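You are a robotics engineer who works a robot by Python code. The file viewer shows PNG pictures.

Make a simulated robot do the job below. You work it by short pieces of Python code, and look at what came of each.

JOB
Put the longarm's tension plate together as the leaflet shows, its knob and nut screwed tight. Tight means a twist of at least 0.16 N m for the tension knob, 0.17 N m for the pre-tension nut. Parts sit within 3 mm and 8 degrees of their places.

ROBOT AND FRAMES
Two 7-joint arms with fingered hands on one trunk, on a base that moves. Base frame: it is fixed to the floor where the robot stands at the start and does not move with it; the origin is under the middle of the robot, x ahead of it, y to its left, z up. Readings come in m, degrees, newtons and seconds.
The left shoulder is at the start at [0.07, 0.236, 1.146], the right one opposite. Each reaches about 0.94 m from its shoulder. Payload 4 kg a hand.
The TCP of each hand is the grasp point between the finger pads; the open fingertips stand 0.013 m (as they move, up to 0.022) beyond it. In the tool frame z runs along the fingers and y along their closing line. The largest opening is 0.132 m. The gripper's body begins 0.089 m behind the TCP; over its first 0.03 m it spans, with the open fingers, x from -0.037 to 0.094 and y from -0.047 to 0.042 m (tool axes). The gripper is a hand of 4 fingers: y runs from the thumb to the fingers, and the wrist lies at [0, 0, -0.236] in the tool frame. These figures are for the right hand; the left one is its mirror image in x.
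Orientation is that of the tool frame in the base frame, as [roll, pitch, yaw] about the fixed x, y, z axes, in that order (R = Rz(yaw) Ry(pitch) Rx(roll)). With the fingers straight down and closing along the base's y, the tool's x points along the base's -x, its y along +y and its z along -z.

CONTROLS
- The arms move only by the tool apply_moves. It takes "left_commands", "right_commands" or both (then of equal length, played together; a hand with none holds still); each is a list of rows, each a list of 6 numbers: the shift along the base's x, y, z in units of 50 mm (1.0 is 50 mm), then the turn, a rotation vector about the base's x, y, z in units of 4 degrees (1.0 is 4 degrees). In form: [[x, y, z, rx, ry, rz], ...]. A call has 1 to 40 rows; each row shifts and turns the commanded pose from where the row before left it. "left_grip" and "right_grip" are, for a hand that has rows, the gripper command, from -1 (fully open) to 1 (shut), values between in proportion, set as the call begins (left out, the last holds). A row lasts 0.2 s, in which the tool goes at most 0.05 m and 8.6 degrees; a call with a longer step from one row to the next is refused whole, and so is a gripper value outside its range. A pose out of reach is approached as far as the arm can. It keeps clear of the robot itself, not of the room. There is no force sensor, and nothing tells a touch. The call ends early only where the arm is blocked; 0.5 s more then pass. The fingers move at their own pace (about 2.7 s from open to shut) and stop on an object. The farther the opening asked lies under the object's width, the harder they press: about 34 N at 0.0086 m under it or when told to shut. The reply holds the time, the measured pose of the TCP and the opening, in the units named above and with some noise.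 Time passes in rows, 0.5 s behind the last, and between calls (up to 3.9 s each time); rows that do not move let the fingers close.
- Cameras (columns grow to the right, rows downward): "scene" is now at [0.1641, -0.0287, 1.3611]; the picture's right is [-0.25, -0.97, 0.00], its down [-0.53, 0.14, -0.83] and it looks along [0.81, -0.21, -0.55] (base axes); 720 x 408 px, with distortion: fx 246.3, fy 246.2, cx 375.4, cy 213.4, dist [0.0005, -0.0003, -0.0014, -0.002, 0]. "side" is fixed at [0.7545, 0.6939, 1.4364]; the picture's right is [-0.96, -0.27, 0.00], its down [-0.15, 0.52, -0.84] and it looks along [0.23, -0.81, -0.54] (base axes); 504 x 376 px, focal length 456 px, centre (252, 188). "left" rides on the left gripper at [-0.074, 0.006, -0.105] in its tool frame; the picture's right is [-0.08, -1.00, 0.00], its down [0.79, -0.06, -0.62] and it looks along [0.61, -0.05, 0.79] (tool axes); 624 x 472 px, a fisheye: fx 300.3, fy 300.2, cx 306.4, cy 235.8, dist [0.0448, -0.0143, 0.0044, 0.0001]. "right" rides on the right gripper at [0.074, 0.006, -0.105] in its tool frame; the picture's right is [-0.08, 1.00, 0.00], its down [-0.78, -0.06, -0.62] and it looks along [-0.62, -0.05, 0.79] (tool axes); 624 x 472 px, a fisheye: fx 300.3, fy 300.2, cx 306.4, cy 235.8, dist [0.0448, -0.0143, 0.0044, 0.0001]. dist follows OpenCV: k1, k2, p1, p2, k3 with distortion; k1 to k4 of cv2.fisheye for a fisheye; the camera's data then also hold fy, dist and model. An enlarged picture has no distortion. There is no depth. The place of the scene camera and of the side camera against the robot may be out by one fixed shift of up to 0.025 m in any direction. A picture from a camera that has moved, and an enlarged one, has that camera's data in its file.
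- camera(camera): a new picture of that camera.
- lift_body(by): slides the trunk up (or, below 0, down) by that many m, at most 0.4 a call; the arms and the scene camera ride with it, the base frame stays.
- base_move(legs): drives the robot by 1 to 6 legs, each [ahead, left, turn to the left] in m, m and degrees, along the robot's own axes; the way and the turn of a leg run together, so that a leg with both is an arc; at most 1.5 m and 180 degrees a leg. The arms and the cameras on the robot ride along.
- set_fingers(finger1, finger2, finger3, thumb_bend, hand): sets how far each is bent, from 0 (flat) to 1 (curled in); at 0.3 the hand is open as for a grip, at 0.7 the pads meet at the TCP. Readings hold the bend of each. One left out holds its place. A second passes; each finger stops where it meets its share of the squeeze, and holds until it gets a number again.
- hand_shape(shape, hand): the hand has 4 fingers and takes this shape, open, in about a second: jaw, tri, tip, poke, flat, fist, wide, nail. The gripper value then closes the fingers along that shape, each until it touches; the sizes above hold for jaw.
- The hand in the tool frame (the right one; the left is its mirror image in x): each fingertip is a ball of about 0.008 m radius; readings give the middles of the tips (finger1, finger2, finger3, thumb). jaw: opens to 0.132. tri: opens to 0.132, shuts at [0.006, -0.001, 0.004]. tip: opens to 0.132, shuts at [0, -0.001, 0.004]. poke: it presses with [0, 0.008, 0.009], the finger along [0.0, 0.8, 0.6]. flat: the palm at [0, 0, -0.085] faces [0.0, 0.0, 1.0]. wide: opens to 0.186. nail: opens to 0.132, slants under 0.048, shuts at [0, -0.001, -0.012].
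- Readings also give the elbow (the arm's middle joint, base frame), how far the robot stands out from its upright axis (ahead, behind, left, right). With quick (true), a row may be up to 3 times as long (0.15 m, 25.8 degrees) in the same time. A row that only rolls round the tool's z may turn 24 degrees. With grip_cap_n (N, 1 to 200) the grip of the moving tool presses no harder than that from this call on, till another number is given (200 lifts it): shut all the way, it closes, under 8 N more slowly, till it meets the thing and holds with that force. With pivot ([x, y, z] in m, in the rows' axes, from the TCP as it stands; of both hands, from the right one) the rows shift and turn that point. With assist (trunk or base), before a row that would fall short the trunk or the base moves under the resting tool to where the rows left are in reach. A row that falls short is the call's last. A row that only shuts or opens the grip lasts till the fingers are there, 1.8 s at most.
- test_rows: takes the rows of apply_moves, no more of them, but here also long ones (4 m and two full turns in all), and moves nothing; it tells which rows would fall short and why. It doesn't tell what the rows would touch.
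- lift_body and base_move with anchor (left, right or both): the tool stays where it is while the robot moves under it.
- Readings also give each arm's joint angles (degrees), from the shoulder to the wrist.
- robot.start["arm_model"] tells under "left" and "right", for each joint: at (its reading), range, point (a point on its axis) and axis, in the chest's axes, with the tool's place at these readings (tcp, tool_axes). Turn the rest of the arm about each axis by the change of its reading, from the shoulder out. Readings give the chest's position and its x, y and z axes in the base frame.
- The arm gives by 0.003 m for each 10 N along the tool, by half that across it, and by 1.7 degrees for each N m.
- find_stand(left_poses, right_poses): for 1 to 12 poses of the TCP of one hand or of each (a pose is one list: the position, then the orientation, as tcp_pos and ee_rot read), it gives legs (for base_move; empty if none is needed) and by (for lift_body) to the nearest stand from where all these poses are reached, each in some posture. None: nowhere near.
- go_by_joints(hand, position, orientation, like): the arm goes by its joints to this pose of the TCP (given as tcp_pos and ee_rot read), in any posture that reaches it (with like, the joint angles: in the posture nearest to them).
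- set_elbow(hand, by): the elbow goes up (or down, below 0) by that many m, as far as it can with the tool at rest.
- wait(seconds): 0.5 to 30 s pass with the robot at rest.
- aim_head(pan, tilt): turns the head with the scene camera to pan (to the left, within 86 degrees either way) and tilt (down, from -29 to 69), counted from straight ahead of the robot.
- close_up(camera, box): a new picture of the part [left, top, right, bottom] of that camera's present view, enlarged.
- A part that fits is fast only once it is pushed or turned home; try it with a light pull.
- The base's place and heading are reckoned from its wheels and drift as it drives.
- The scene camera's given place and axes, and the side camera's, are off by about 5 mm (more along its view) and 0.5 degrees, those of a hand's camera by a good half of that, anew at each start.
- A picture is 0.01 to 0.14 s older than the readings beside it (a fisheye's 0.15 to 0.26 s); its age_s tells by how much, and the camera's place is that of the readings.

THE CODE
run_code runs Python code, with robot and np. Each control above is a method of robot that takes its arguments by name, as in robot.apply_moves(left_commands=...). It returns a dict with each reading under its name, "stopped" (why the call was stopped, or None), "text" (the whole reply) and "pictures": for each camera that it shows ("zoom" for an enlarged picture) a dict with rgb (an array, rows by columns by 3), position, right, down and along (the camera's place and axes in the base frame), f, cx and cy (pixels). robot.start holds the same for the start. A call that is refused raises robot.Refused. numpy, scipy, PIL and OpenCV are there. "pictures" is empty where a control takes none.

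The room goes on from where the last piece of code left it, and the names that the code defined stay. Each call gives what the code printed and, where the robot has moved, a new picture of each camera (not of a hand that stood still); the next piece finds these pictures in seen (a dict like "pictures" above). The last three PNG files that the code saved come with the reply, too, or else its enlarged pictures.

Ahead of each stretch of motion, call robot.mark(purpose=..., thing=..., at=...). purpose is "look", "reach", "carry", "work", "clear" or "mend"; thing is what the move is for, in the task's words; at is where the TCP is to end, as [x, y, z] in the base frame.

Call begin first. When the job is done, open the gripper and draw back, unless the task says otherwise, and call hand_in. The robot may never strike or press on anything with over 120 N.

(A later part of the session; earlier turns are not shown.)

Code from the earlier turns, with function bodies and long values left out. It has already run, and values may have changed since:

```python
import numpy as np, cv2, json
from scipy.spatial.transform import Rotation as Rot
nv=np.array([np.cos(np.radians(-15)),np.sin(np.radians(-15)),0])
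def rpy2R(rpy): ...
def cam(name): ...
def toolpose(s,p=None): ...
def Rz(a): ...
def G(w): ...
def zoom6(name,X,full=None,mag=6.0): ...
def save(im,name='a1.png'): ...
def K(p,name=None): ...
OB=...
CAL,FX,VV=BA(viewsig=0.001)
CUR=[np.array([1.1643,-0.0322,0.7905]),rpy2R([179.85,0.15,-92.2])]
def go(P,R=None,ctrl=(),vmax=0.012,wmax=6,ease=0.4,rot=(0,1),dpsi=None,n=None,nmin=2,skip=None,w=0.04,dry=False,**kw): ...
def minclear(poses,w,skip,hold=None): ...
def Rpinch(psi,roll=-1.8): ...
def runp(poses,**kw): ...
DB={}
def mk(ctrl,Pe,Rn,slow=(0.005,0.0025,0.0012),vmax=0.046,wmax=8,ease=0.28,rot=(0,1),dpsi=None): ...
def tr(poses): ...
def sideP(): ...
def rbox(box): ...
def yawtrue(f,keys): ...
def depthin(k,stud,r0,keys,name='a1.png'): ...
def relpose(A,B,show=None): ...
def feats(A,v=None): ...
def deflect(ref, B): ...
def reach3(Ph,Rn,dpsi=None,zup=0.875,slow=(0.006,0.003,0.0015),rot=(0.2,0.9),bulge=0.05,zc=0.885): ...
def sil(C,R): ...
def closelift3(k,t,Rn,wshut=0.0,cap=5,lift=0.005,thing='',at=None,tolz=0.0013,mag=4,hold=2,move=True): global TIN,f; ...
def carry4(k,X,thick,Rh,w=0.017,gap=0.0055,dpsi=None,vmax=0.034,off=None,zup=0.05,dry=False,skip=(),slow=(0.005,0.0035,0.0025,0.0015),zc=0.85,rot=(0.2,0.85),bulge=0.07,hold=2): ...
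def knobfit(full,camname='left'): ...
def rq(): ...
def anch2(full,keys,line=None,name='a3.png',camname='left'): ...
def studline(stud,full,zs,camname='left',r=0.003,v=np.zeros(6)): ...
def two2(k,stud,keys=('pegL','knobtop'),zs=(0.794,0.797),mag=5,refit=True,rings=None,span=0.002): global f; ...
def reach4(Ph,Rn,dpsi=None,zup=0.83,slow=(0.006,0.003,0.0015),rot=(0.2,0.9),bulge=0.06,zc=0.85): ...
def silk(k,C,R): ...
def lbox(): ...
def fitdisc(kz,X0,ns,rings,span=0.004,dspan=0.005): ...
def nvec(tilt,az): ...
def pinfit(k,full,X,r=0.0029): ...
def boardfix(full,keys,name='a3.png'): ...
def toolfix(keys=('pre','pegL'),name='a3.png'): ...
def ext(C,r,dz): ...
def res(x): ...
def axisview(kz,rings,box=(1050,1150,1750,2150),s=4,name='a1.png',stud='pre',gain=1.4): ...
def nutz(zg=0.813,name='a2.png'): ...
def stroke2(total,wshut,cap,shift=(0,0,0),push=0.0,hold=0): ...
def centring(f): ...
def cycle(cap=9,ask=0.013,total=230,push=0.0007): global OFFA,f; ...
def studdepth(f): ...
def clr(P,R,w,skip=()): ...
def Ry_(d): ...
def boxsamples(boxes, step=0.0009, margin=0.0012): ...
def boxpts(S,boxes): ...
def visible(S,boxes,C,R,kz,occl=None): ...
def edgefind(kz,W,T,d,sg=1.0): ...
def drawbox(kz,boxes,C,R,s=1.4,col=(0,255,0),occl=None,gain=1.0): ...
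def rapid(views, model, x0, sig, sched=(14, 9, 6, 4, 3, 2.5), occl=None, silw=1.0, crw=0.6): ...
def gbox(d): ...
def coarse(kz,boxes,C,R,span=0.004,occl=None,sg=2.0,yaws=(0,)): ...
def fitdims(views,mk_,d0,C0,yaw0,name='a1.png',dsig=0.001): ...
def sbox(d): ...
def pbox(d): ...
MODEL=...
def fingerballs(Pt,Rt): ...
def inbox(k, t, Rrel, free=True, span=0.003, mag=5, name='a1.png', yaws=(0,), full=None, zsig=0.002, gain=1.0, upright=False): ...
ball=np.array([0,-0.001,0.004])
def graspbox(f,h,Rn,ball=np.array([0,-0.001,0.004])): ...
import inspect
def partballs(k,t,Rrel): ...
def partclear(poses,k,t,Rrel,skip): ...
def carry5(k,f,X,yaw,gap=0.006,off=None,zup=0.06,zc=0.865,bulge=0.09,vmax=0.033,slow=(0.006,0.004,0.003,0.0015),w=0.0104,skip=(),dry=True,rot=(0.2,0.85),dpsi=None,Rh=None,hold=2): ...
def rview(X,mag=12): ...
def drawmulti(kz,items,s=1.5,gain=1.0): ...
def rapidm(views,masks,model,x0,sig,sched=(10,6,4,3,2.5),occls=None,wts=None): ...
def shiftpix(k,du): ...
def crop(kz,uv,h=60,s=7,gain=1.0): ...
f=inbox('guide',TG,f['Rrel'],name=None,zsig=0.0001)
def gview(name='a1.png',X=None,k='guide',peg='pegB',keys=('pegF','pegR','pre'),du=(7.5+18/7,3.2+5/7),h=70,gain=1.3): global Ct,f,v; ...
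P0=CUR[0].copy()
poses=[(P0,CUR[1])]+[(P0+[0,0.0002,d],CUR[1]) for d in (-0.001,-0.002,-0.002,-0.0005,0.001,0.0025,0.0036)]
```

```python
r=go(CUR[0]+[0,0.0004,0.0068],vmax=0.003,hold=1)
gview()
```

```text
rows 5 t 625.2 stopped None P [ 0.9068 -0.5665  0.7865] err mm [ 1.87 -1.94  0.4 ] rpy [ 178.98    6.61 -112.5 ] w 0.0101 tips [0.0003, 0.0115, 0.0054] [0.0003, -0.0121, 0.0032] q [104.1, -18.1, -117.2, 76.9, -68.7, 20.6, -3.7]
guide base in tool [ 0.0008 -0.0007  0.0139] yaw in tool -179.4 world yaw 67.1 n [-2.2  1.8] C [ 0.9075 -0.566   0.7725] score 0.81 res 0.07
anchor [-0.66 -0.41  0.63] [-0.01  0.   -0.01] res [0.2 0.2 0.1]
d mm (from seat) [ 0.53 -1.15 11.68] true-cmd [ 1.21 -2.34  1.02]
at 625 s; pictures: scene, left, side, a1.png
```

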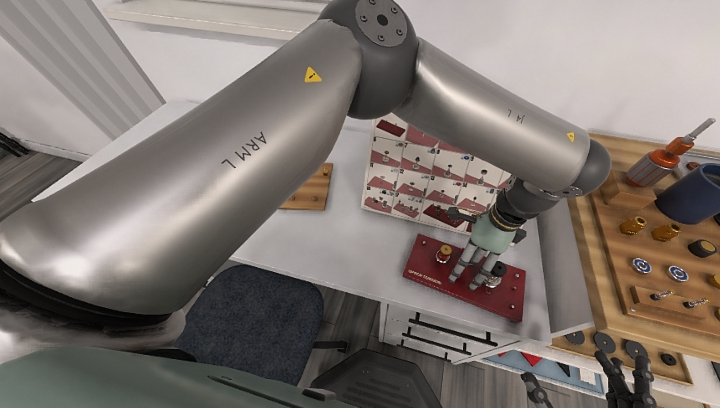

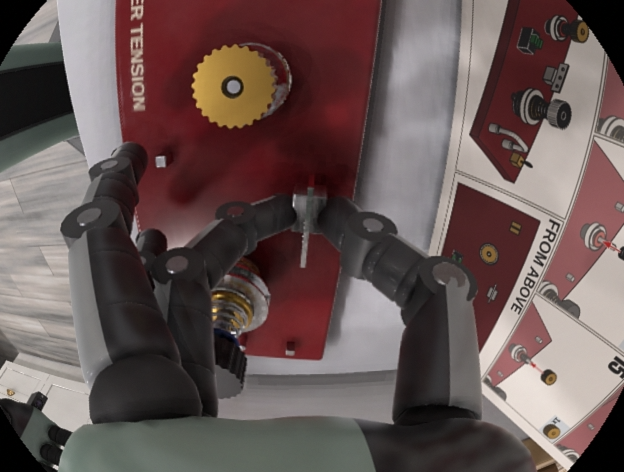

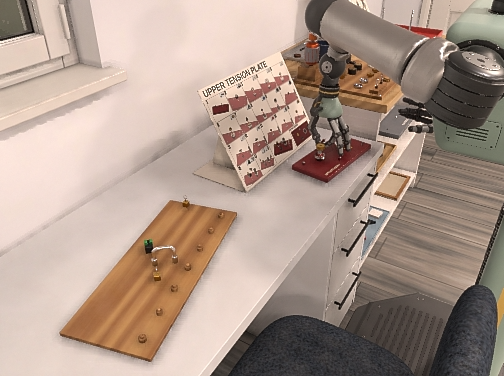

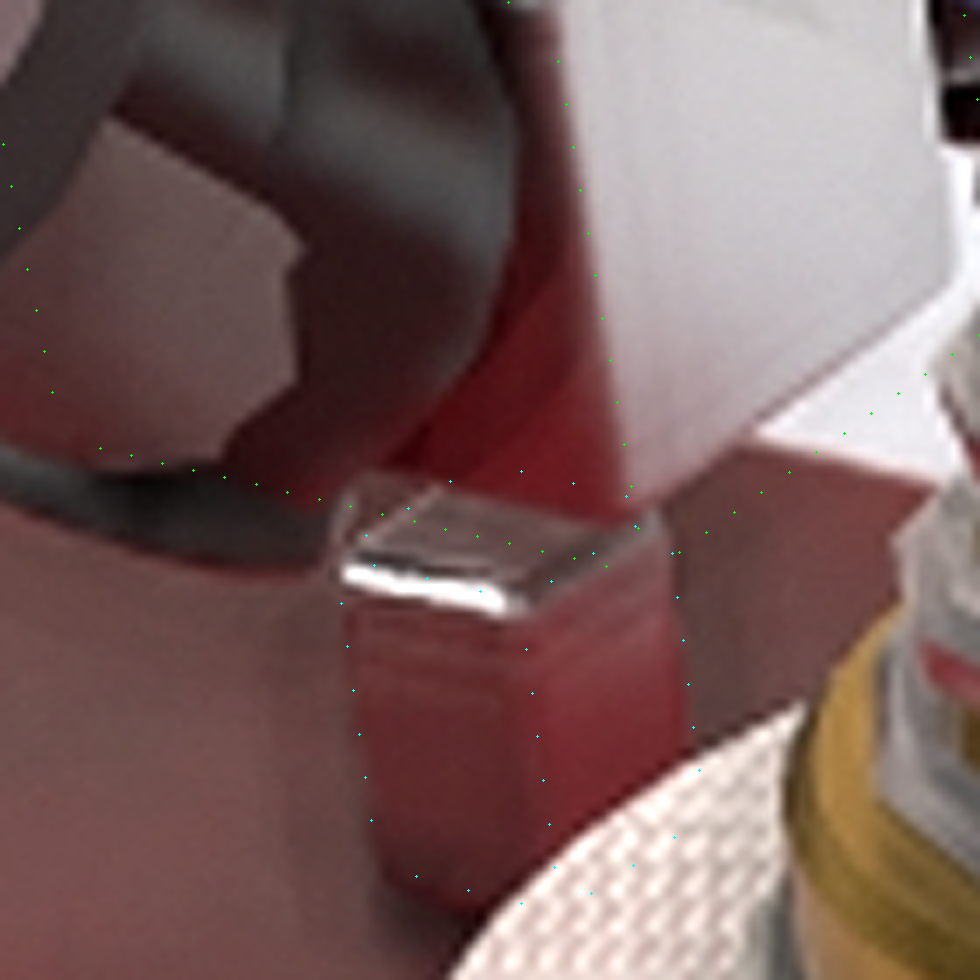

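```python
P0,R0=CUR[0].copy(),CUR[1].copy(); B0=P0+R0@f['t']; tG=f['t'].copy()
w_=np.radians([1.3,1.9,0.3]); poses=[(P0,R0)]
for s,d in ((0.4,0.0008),(0.8,0.002),(1,0.0035),(1,0.0055),(1,0.008),(1,0.0105),(1,0.013),(1,0.015),(1,0.0168),(1,0.018)):
    R=Rot.from_rotvec(w_*s).as_matrix()@R0; poses.append((B0+np.array([-0.00025,0.00015,0])*s-[0,0,d]-R@tG,R))
robot.mark(purpose='work',thing='press the three-hole guide home on its peg',at=[float(x) for x in poses[-1][0]])
print(clr(poses[-3][0],poses[-3][1],0.0104,('pegB','plate')))
r=runp(poses,hold=2)
gview()
save(drawbox(f['kz'],MODEL['guide'],f['C'],f['Rw'],occl=f['oc']),'a2.png')
```

```text
((0.0001, 'pegF'), np.float64(0.041))
rows 12 t 627.7 stopped None P [ 0.9067 -0.5676  0.7736] err mm [ 1.59 -2.82  5.5 ] rpy [ 177.04    6.91 -112.32] w 0.0106 tips [-0.0002, 0.0132, 0.0055] [0.0, -0.0118, 0.0017] q [102.1, -19.5, -118.9, 73.1, -68.7, 22.5, -5.8]
guide base in tool [ 0.0012 -0.      0.0139] yaw in tool -179.3 world yaw 67.4 n [0.3 0.9] C [ 0.9063 -0.5669  0.7597] score 0.81 res 0.13
anchor [-0.18  0.87  0.56] [-0.01 -0.   -0.01] res [0.4 0.3 0.2]
d mm (from seat) [-0.19 -0.76 -1.24] true-cmd [ 1.4  -1.95  6.06]
at 628 s; pictures: scene, left, side, a1.png, a2.png
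```

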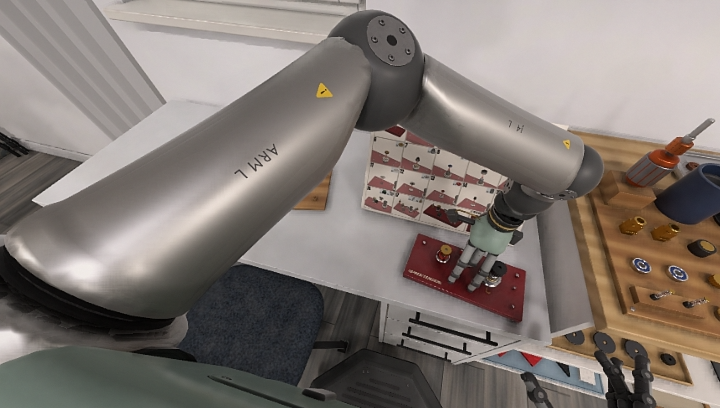

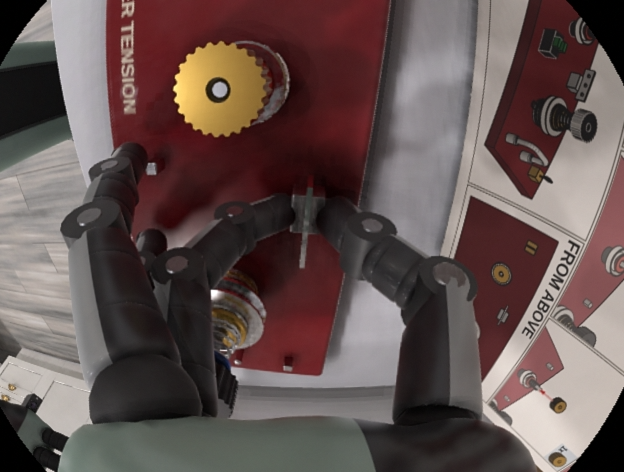

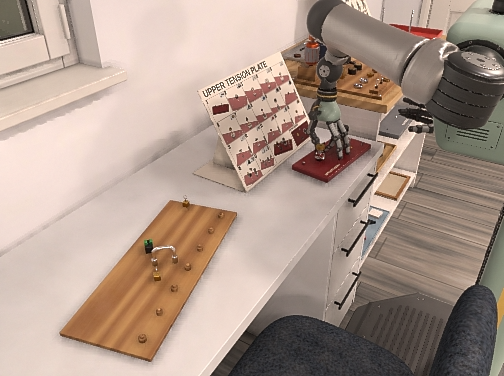

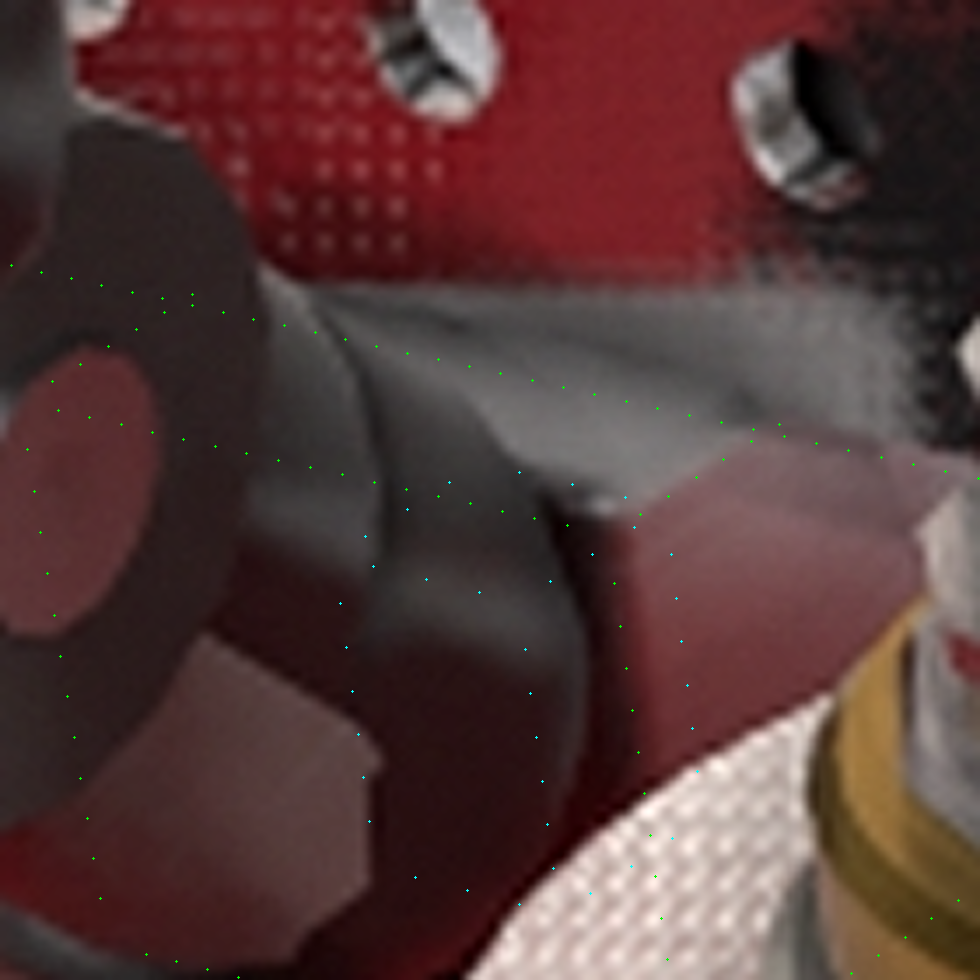

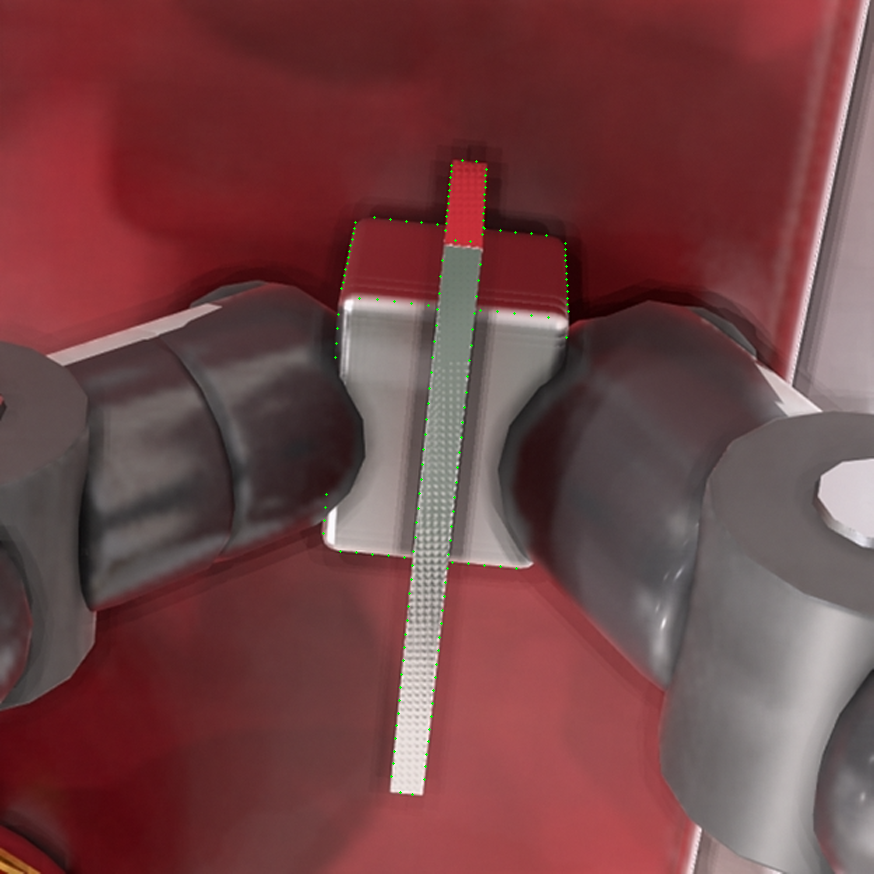

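```python
robot.mark(purpose='work',thing='light pull on the three-hole guide',at=[float(x) for x in CUR[0]+[0,0,0.008]])
P0=CUR[0].copy()
poses=[(P0,CUR[1])]+[(P0+[0,0,d],CUR[1]) for d in (0.001,0.0025,0.0037,0.0044)]
r=runp(poses,hold=2,cap=3)
gview()
print(r['left_fingertips'])
```

```text
rows 6 t 629.4 stopped None P [ 0.9053 -0.566   0.7769] err mm [ 0.18 -1.22  4.38] rpy [ 176.89    6.93 -112.48] w 0.0096 tips [-0.0002, 0.0132, 0.0055] [-0.0004, -0.0142, 0.0032] q [102.3, -19.4, -118.7, 73.4, -68.9, 22.6, -5.7]
guide base in tool [ 0.0009 -0.0009  0.0152] yaw in tool -179.4 world yaw 67.4 n [0.3 1. ] C [ 0.9058 -0.5651  0.7616] score 0.8 res 0.02
anchor [ 0.26 -0.88 -1.21] [-0.01 -0.01 -0.01] res [0.3 0.2 0.1]
d mm (from seat) [-0.28 -0.72 -1.09] true-cmd [ 0.44 -2.1   3.17]
[[-0.023, 0.0881, -0.0006], [-0.0002, 0.0132, 0.0055], [0.0236, 0.0888, -0.0005], [-0.0004, -0.0142, 0.0032]]
at 629 s; pictures: scene, side, a1.png
```

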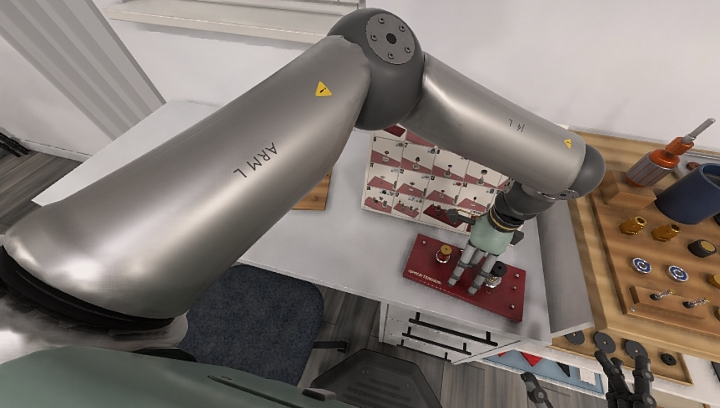

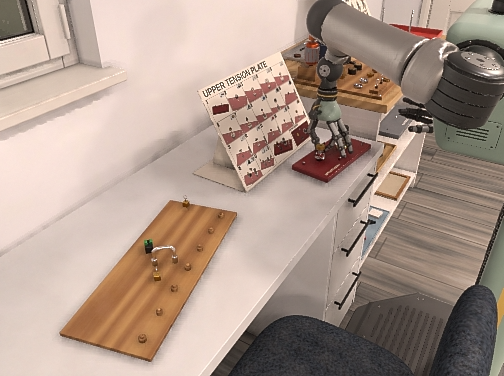

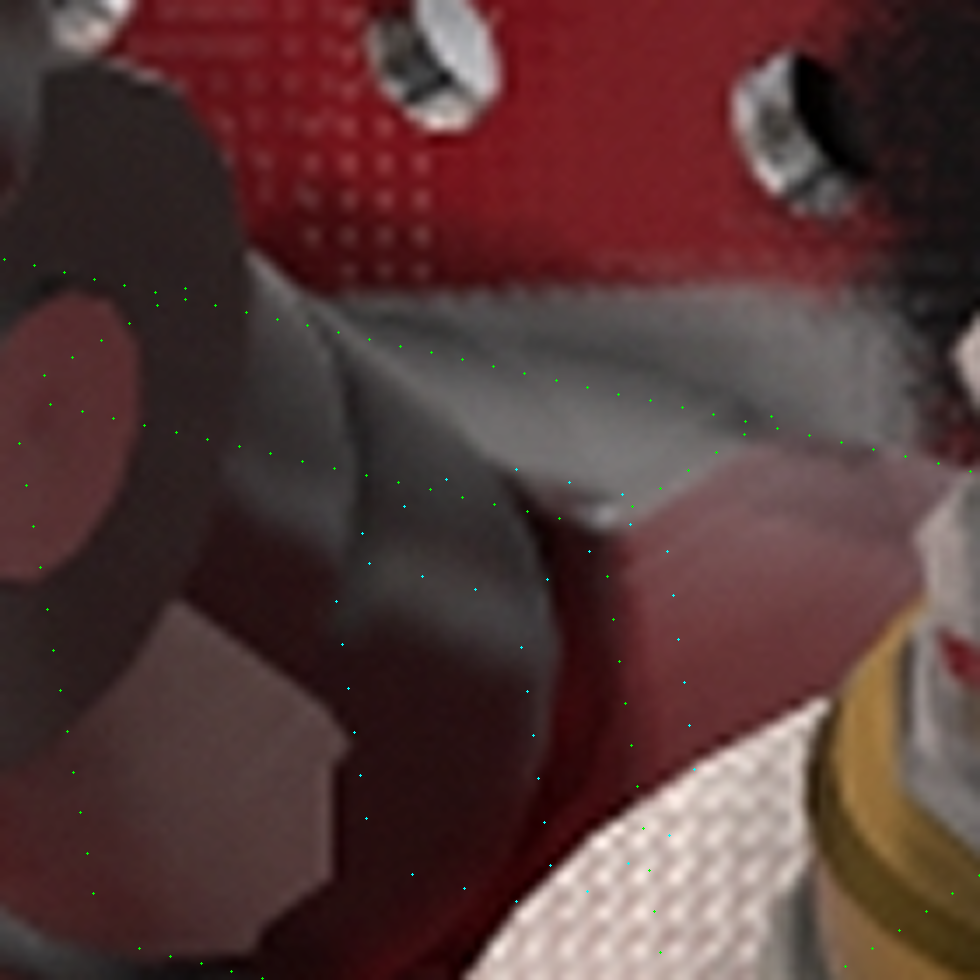

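```python
r=go(CUR[0]+[0,0,0.0038],vmax=0.0015,hold=1)
gview()
print(r['left_fingertips'])
save(drawbox(f['kz'],MODEL['guide'],f['C'],f['Rw'],occl=f['oc']),'a2.png')
```

```text
rows 6 t 630.9 stopped None P [ 0.9064 -0.5667  0.7756] err mm [ 1.23 -1.95 -0.73] rpy [ 176.83    6.93 -112.54] w 0.0104 tips [-0.0002, 0.0132, 0.0055] [-0.0011, -0.0153, 0.0038] q [102.4, -19.3, -118.6, 73.5, -69.0, 22.7, -5.8]
guide base in tool [ 0.0012 -0.0011  0.016 ] yaw in tool -179.5 world yaw 67.4 n [0.3 0.9] C [ 0.9069 -0.5661  0.7595] score 0.82 res 0.09
anchor [-0.85  0.07  0.57] [-0.01  0.   -0.01] res [0.3 0.2 0.2]
d mm (from seat) [-0.31 -0.81 -1.39] true-cmd [ 0.38 -1.88 -0.15]
[[-0.0227, 0.0912, -0.0029], [-0.0002, 0.0132, 0.0055], [0.0228, 0.0899, -0.0028], [-0.0011, -0.0153, 0.0038]]
at 631 s; pictures: scene, side, a1.png, a2.png
```

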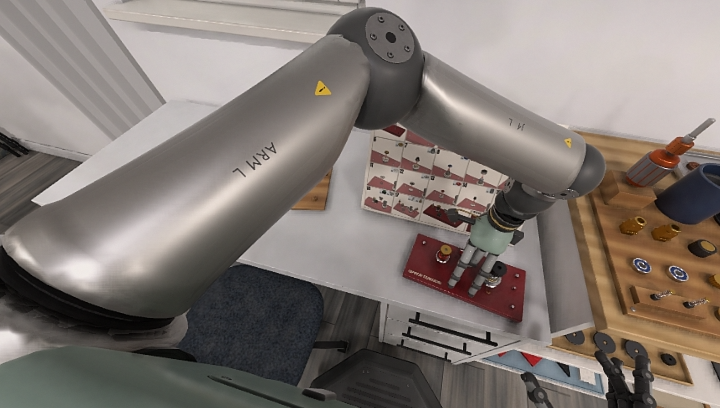

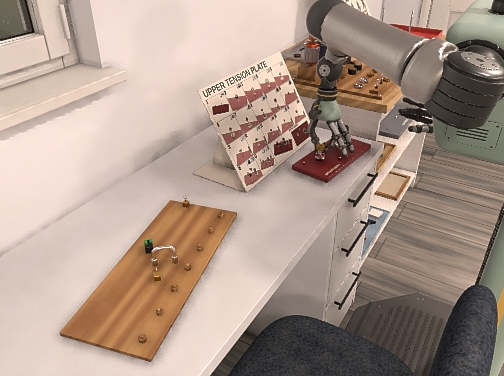

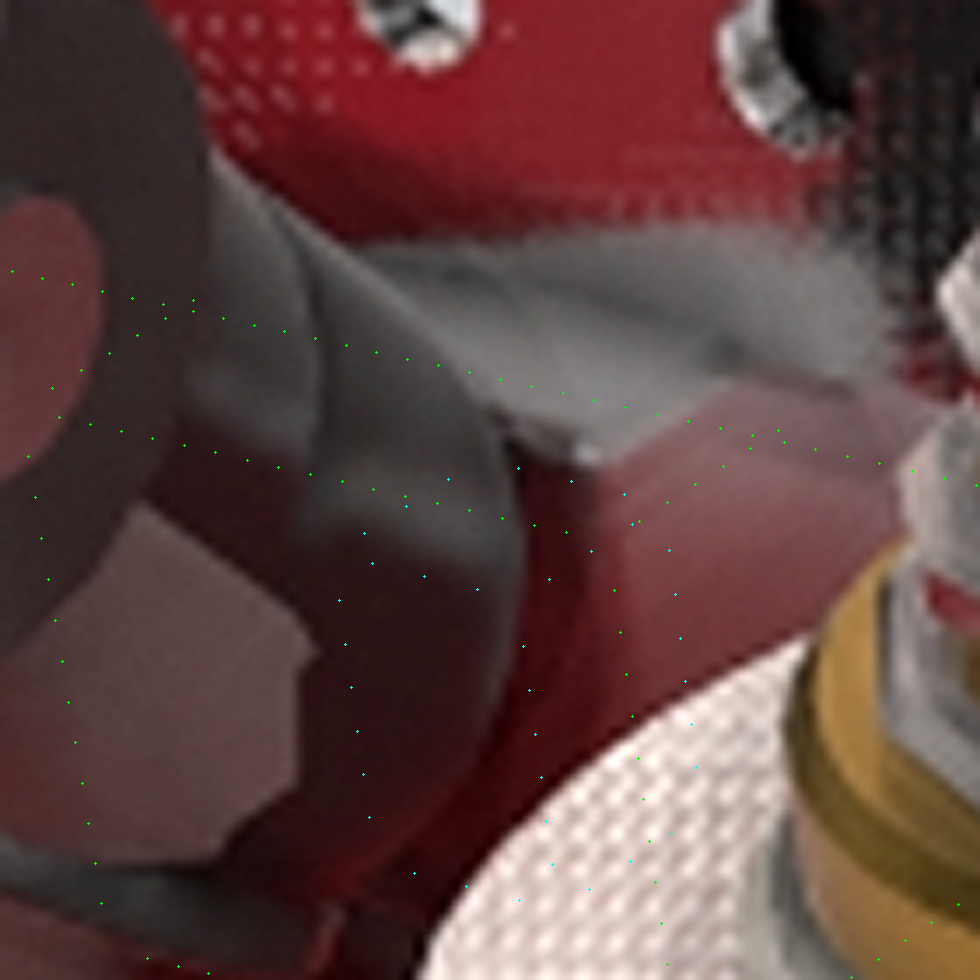

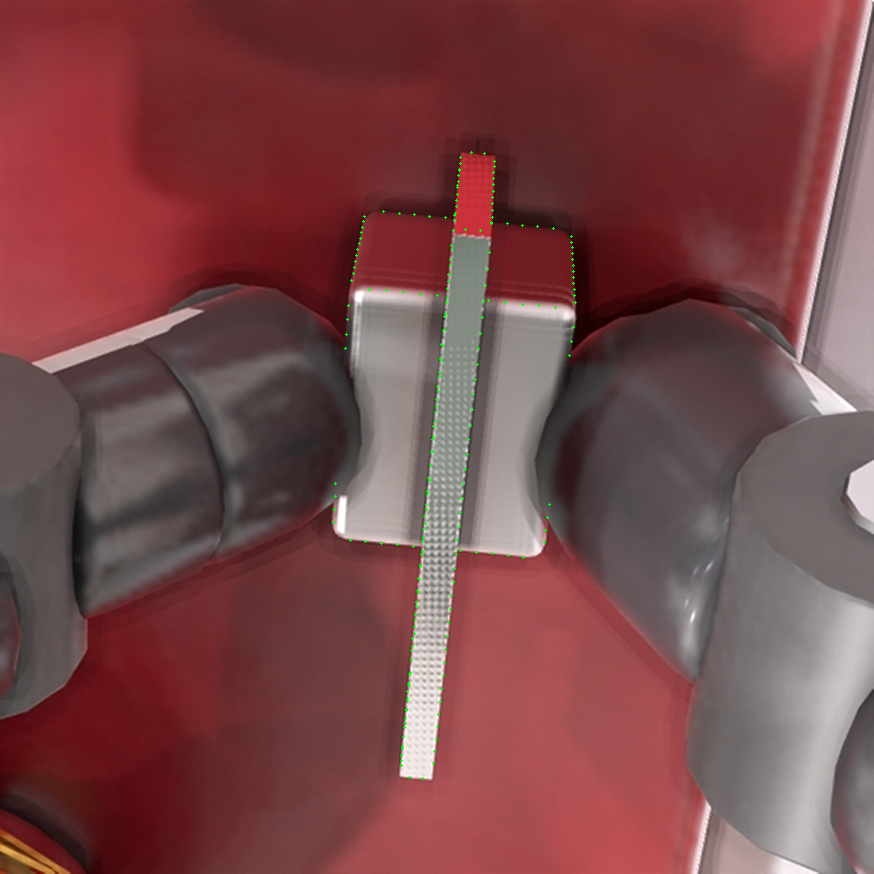

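```python
r=go(CUR[0]+[0,0,0.002],vmax=0.0012,hold=1)
gview()
print(r['left_fingertips'],r['right_tcp_pos'],r.get('chest_position'),[k for k in r.keys()])
```

```text
rows 5 t 632.0 stopped None P [ 0.9058 -0.5663  0.778 ] err mm [ 0.64 -1.53 -0.27] rpy [ 176.8     6.97 -112.6 ] w 0.0103 tips [-0.0002, 0.0132, 0.0055] [-0.0011, -0.0153, 0.0038] q [102.7, -19.2, -118.4, 73.6, -69.1, 22.8, -5.8]
guide base in tool [ 0.0015 -0.0013  0.0179] yaw in tool -179.4 world yaw 67.3 n [0.4 0.8] C [ 0.9063 -0.5658  0.7601] score 0.81 res 0.08
anchor [-0.26 -0.24  0.16] [-0.   -0.01  0.02] res [0.4 0.3 0.6]
d mm (from seat) [-0.23 -0.78 -1.27] true-cmd [ 0.38 -1.77 -0.11]
[[-0.0227, 0.0912, -0.0029], [-0.0002, 0.0132, 0.0055], [0.0232, 0.0896, -0.0039], [-0.0011, -0.0153, 0.0038]] [0.6678, -0.6491, 0.8598] None ['stopped', 'text', 'time', 'left_tcp_pos', 'left_ee_rot', 'left_width', 'left_shape', 'left_bend', 'left_fingertips', 'left_joint angles', 'left_elbow', 'right_tcp_pos', 'right_ee_rot', 'right_width', 'right_shape', 'right_bend', 'right_fingertips', 'right_joint angles', 'right_elbow', "left joints allow a turn about the tool's z of", 'trunk travel left (down, up)', 'robot x, y, heading', 'stands out', 'chest position', 'chest axes', 'head pan, tilt', 'pictures']
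at 632 s; pictures: scene, side, a1.png
```

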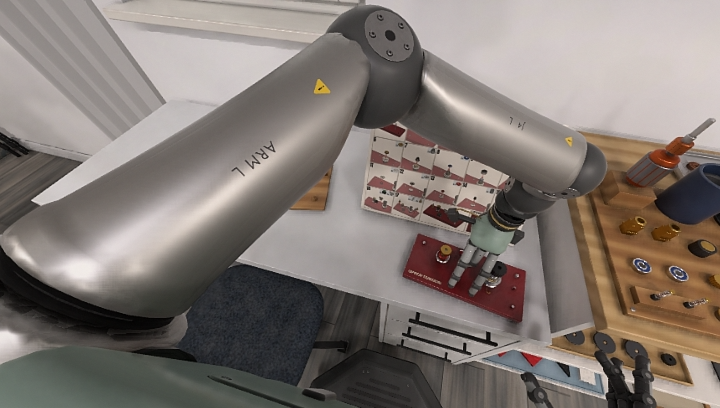

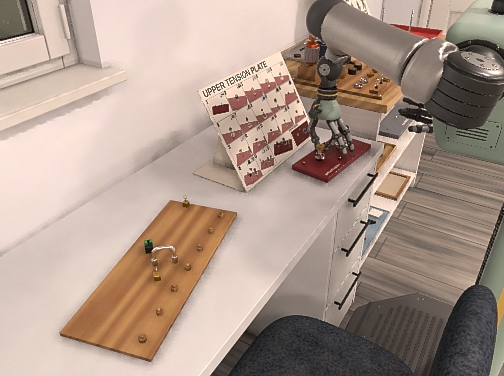

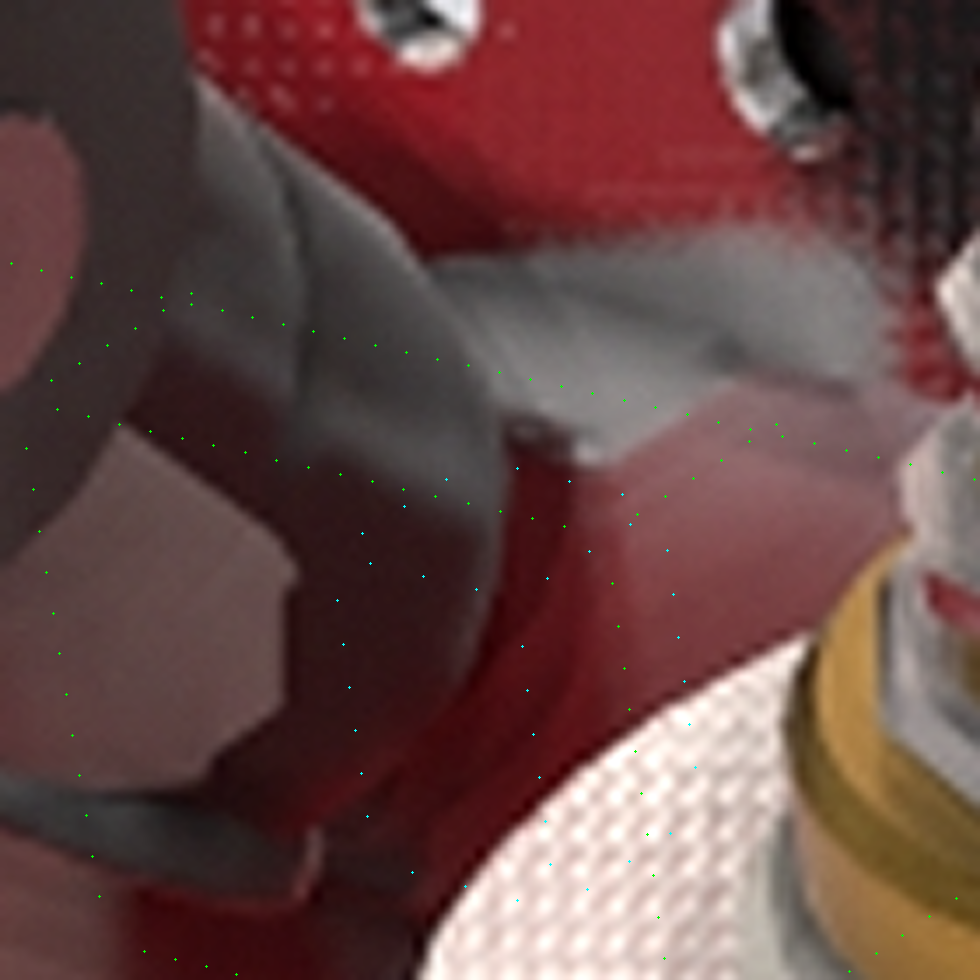

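```python
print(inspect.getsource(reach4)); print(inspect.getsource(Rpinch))
u_=np.array([np.cos(np.radians(67.5)),np.sin(np.radians(67.5))])
OB['guide']=[(*(FX['pegB'][:2]+u_*s),0.002,0.7886) for s in np.linspace(-0.017,0.017,9)]+[(*FX['pegB'][:2],0.011,0.7756)]
OB.pop('pegB',None)
for k_ in [('nuthover','sensor'),('spacerhover','sensor')]:
    print(k_,type(DB[k_]),list(DB[k_].keys()) if isinstance(DB[k_],dict) else None)
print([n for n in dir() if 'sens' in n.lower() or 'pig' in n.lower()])
```

```text
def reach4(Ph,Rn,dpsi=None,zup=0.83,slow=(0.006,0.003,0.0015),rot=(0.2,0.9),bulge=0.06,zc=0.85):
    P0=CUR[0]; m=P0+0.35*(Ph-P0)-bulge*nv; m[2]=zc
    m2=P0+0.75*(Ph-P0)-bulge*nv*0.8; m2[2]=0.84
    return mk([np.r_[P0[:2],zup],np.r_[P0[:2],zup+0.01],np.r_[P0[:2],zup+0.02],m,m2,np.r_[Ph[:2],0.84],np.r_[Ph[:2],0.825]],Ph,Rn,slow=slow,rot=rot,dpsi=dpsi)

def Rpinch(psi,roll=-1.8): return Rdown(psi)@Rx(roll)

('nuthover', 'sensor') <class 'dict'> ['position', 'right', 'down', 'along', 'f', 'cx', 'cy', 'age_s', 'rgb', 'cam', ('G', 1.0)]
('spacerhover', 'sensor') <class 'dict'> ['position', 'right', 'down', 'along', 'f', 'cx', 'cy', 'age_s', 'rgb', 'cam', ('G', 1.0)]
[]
at 632 s; pictures: none, as the robot has not moved
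```

```python
Rn=rpy2R([177.5,0,299.9-360]); XS=np.array([1.2095,-0.003,0.7497]); OFFB=np.array([0.0005,-0.001,0.0003])
Pg=XS+[0,0,0.013]-Rn@ball-OFFB; Ph=Pg+[0,0,0.011]
P0=CUR[0]
def reach5(Ph,Rn,first=(0.0008,0.0025,0.006),zup=0.84,zc=0.86,bulge=0.07,slow=(0.006,0.003,0.0015),rot=(0.2,0.9),dpsi=None,zend=0.835,vmax=0.046):
    P0,R0=CUR[0].copy(),CUR[1].copy(); pre=[(P0+[0,0,d],R0) for d in first]; CUR[0]=pre[-1][0]
    m=P0+0.35*(Ph-P0)-bulge*nv; m[2]=zc; m2=P0+0.75*(Ph-P0)-bulge*nv*0.8; m2[2]=zc-0.008
    try: ps=mk([np.r_[P0[:2],zup],np.r_[P0[:2],zup+0.01],np.r_[P0[:2],zup+0.02],m,m2,np.r_[Ph[:2],zend+0.012],np.r_[Ph[:2],zend]],Ph,Rn,slow=slow,rot=rot,dpsi=dpsi,vmax=vmax)
    finally: CUR[0]=P0
    return [(P0,R0)]+pre+ps[1:]
ps=reach5(Ph,Rn)
print(len(ps),minclear(ps[:6],0.02,('guide','sensor','plate')),minclear(ps[5:],0.030,('sensor',)),tr(ps))
print(clr(Pg,Rn,0.03,('sensor','board','desk')))
print(np.array([p[0] for p in ps]).round(3)[:12])
```

```text
26 (0.004, 'main') (0.0178, 'pin_felt2') every row is in reach
((0.0098, 'pin_felt2'), np.float64(0.224))
[[ 0.905 -0.565  0.778]
 [ 0.905 -0.565  0.779]
 [ 0.905 -0.565  0.781]
 [ 0.905 -0.565  0.784]
 [ 0.905 -0.565  0.797]
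 [ 0.906 -0.563  0.821]
 [ 0.913 -0.537  0.843]
 [ 0.926 -0.496  0.85 ]
 [ 0.942 -0.455  0.852]
 [ 0.958 -0.414  0.854]
 [ 0.976 -0.374  0.854]
 [ 0.995 -0.335  0.854]]
at 632 s; pictures: scene, side
```

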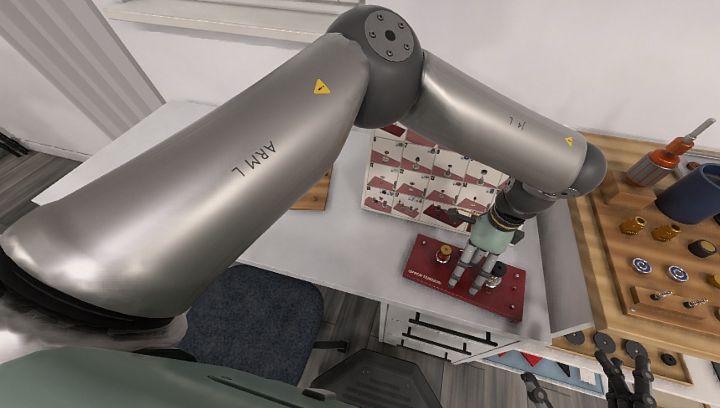

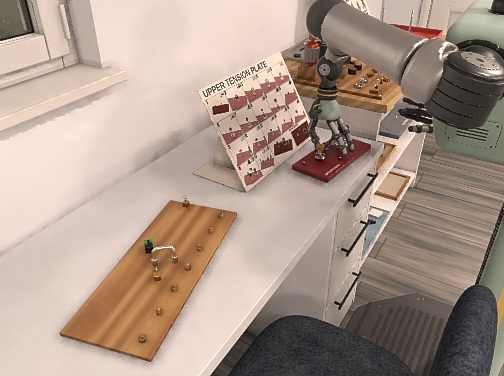

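```python
robot.mark(purpose='reach',thing='thread sensor',at=[float(x) for x in Pg])
r=runp(ps,grip=G(0.030),cap=9,hold=2)
Pt,Rt=toolpose('left')
f=inbox('sensor',Rt.T@(XS-Pt),Rt.T@Rz(119.9),free=False,span=0.004,zsig=0.0003,gain=1.5)
z=rbox([215,120,335,215]); save(z['rgb'],'a2.png')
```

```text
rows 27 t 639.2 stopped None P [ 1.2099 -0.0039  0.7786] err mm [ 1.65 -1.44  1.19] rpy [177.72   0.16 -60.35] w 0.0277 tips [0.0004, 0.0225, 0.0067] [0.0002, -0.0241, 0.0038] q [99.7, 41.5, -130.3, 50.5, -68.7, 28.4, -34.8]
sensor base in tool [ 0.0011 -0.0009  0.029 ] yaw in tool 179.7 world yaw 120.0 n [ 0. -0.] C [ 1.2102 -0.0049  0.7496] score 0.72 res 0.24
at 639 s; pictures: scene, right, left, side, a1.png, a2.png
```

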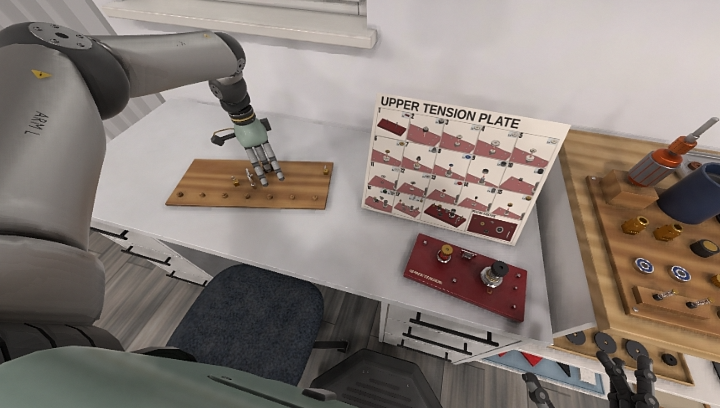

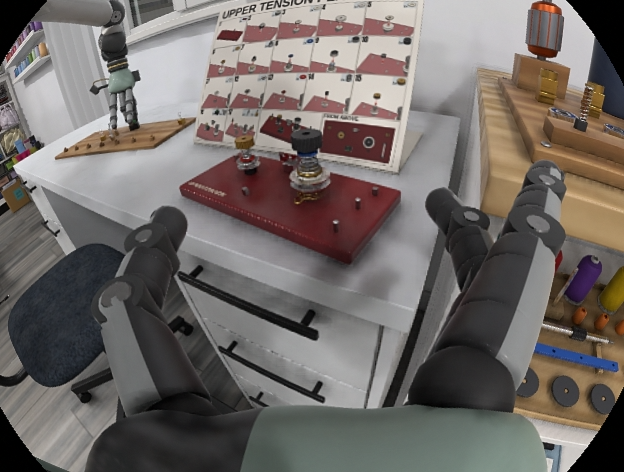

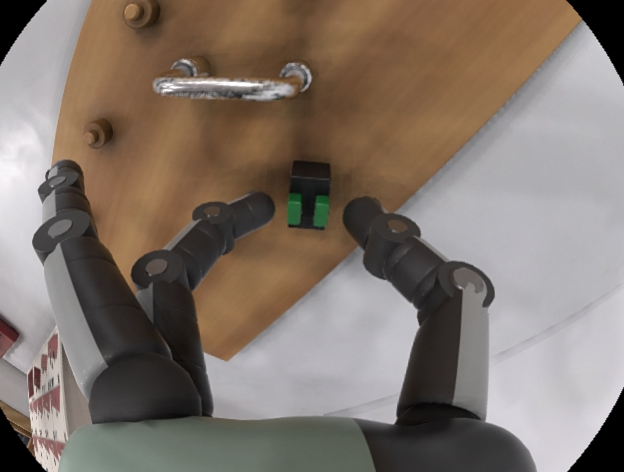

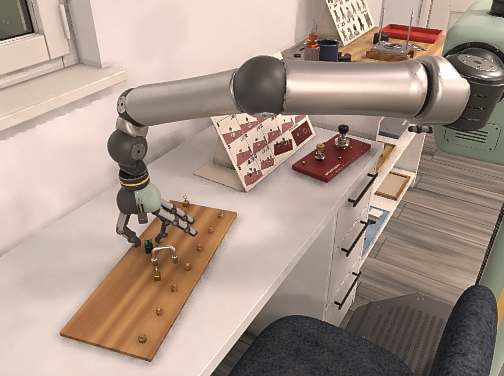

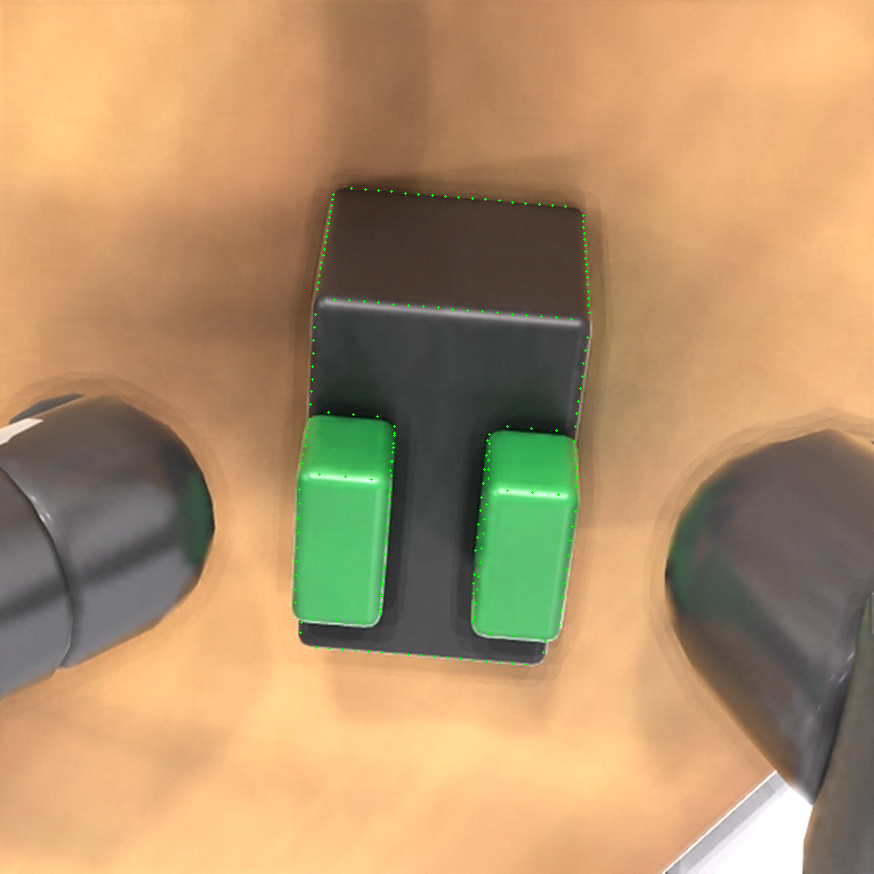

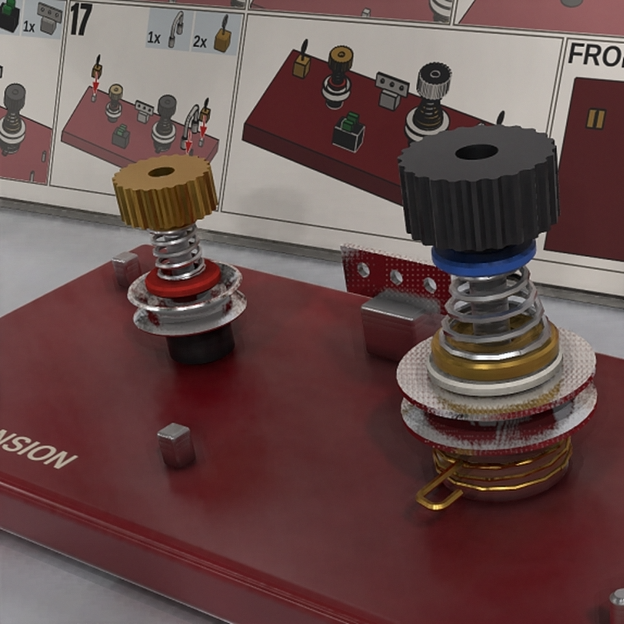

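```python
full=f['full']
DB[('senshover','handle')]=zoom6('left',np.array([1.155,0.0295,0.78]),full,3)
DB[('senshover','full')]=full
DB[('senshover','sensorC')]=f['C'].copy()
save(DB[('senshover','handle')]['rgb'],'a2.png')
Pg=graspbox(f,0.0135,Rn); print(Pg-CUR[0])
r=go(Pg,Rn,vmax=0.005,hold=1)
Pt,Rt=toolpose('left')
f=inbox('sensor',f['t']-[0,0,0.0115],f['Rrel'],free=False,span=0.003,zsig=0.002,gain=1.5)
```

```text
[-0.0004 -0.0015 -0.0114]
rows 5 t 640.3 stopped None P [ 1.209  -0.0048  0.7666] err mm [ 1.15 -0.91  0.56] rpy [177.75   0.23 -60.29] w 0.0277 tips [0.0004, 0.0225, 0.0067] [0.0002, -0.0241, 0.0038] q [98.3, 41.4, -129.8, 50.4, -67.6, 27.8, -34.1]
sensor base in tool [-0.0019 -0.0027  0.0169] yaw in tool 179.5 world yaw 120.1 n [ 1.2 -1.2] C [ 1.2097 -0.0021  0.7495] score 0.67 res 0.24
at 640 s; pictures: scene, left, side, a2.png, a1.png
```

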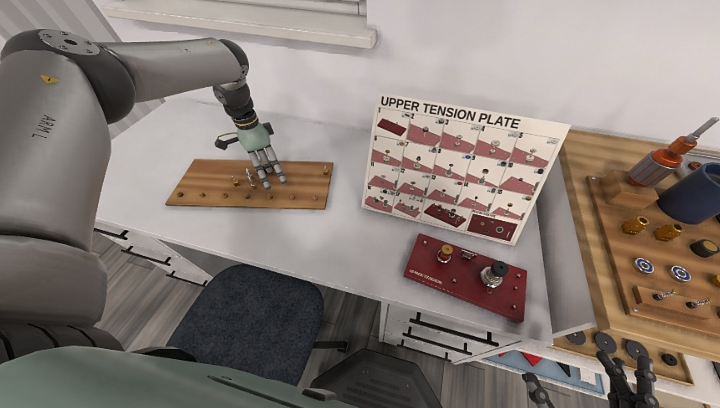

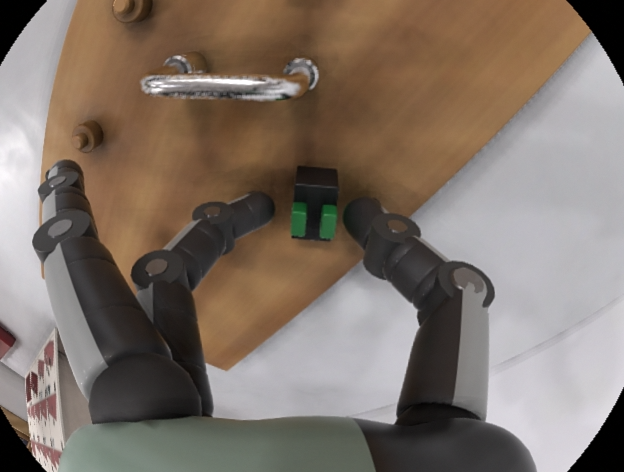

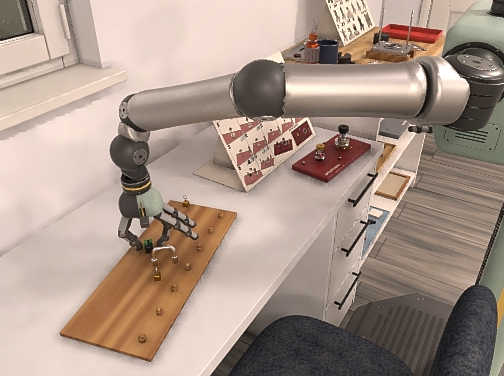

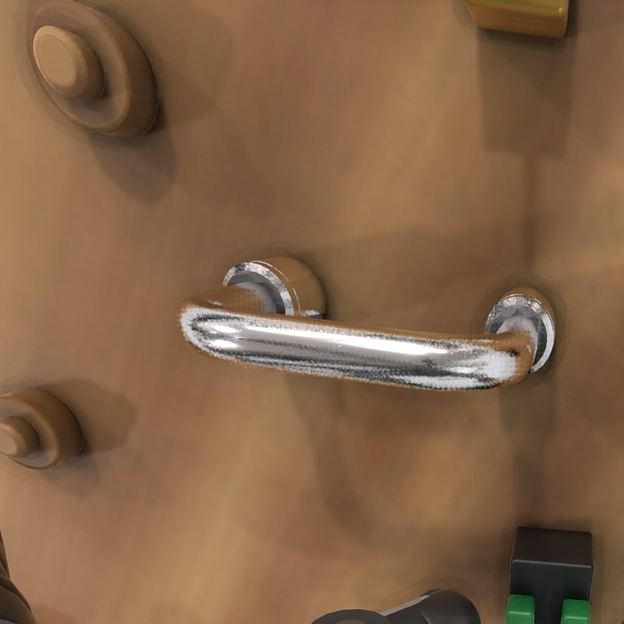

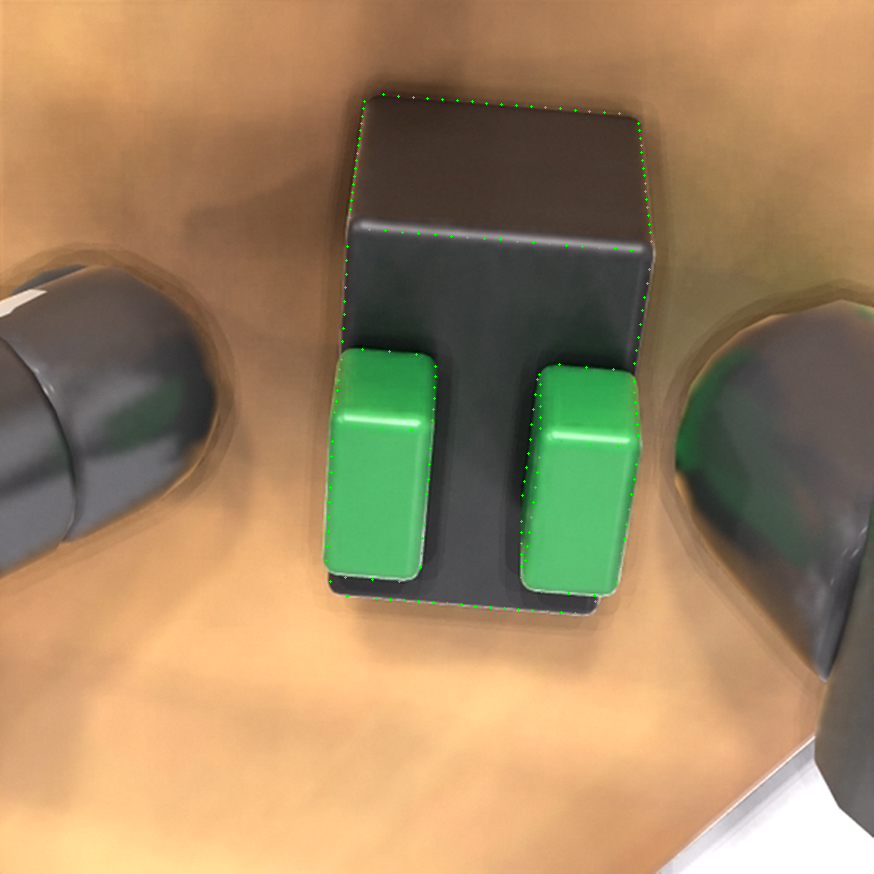

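```python
def upfit(k,C,yaw,full=None,mag=5,gain=1.0,name='a1.png',freez=True,span=0.003,yaws=(0,)):
    full=full or cam('left'); Pt,Rt=toolpose('left',full); bx=MODEL[k]; C=np.array(C,float); R=Rz(yaw)
    kz=K(zoom6('left',C+[0,0,0.012],full,mag)); oc=fingerballs(Pt,Rt)
    s,dC,yw=coarse(kz,bx,C,R,span,oc,yaws=yaws); R=R@Rz(yw); d=C-np.array(kz['position']); d/=np.linalg.norm(d); C=C+dC-d*dC[2]/d[2]
    model=lambda x,i:(bx,C+x[:3]*[1,1,freez],R@Rz(x[3]))
    x,e=rapid([kz],model,np.zeros(4),[0.002,0.002,0.002,3],sched=(8,5,3.5,2.5),occl=oc); _,C,R=model(x,0)
    f=dict(C=C,Rw=R,t=Rt.T@(C-Pt),Rrel=Rt.T@R,kz=kz,full=full,P=Pt,R=Rt,n=R[:,2],oc=oc,k=k)
    print(k,'base in tool',f['t'],'world yaw',round(np.degrees(np.arctan2(R[1,0],R[0,0])),1),'C',C,'score',round(s,2),'res',round(e,2),'P-cmd',((Pt-CUR[0])*1e3).round(1))
    if name: save(drawbox(kz,bx,C,R,occl=oc,gain=gain),name)
    return f
f=upfit('sensor',[1.2097,-0.0021,0.7497],120,gain=1.5)
f2=upfit('sensor',[1.2097,-0.0021,0.7497],120,gain=1.5,freez=False,name=None)
print(graspbox(f,0.013,Rn)-CUR[0],graspbox(f2,0.013,Rn)-CUR[0])
```

```text
sensor base in tool [-0.0018 -0.0028  0.0166] world yaw 120.5 C [ 1.2099 -0.0021  0.7498] score 0.68 res 0.25 P-cmd [ 1.2 -0.9  0.6]
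sensor base in tool [-0.0018 -0.0028  0.0168] world yaw 120.5 C [ 1.21   -0.0021  0.7497] score 0.68 res 0.25 P-cmd [ 1.2 -0.9  0.6]
[0.0002 0.0023 0.0003] [0.0002 0.0023 0.0002]
at 640 s; pictures: a1.png
```

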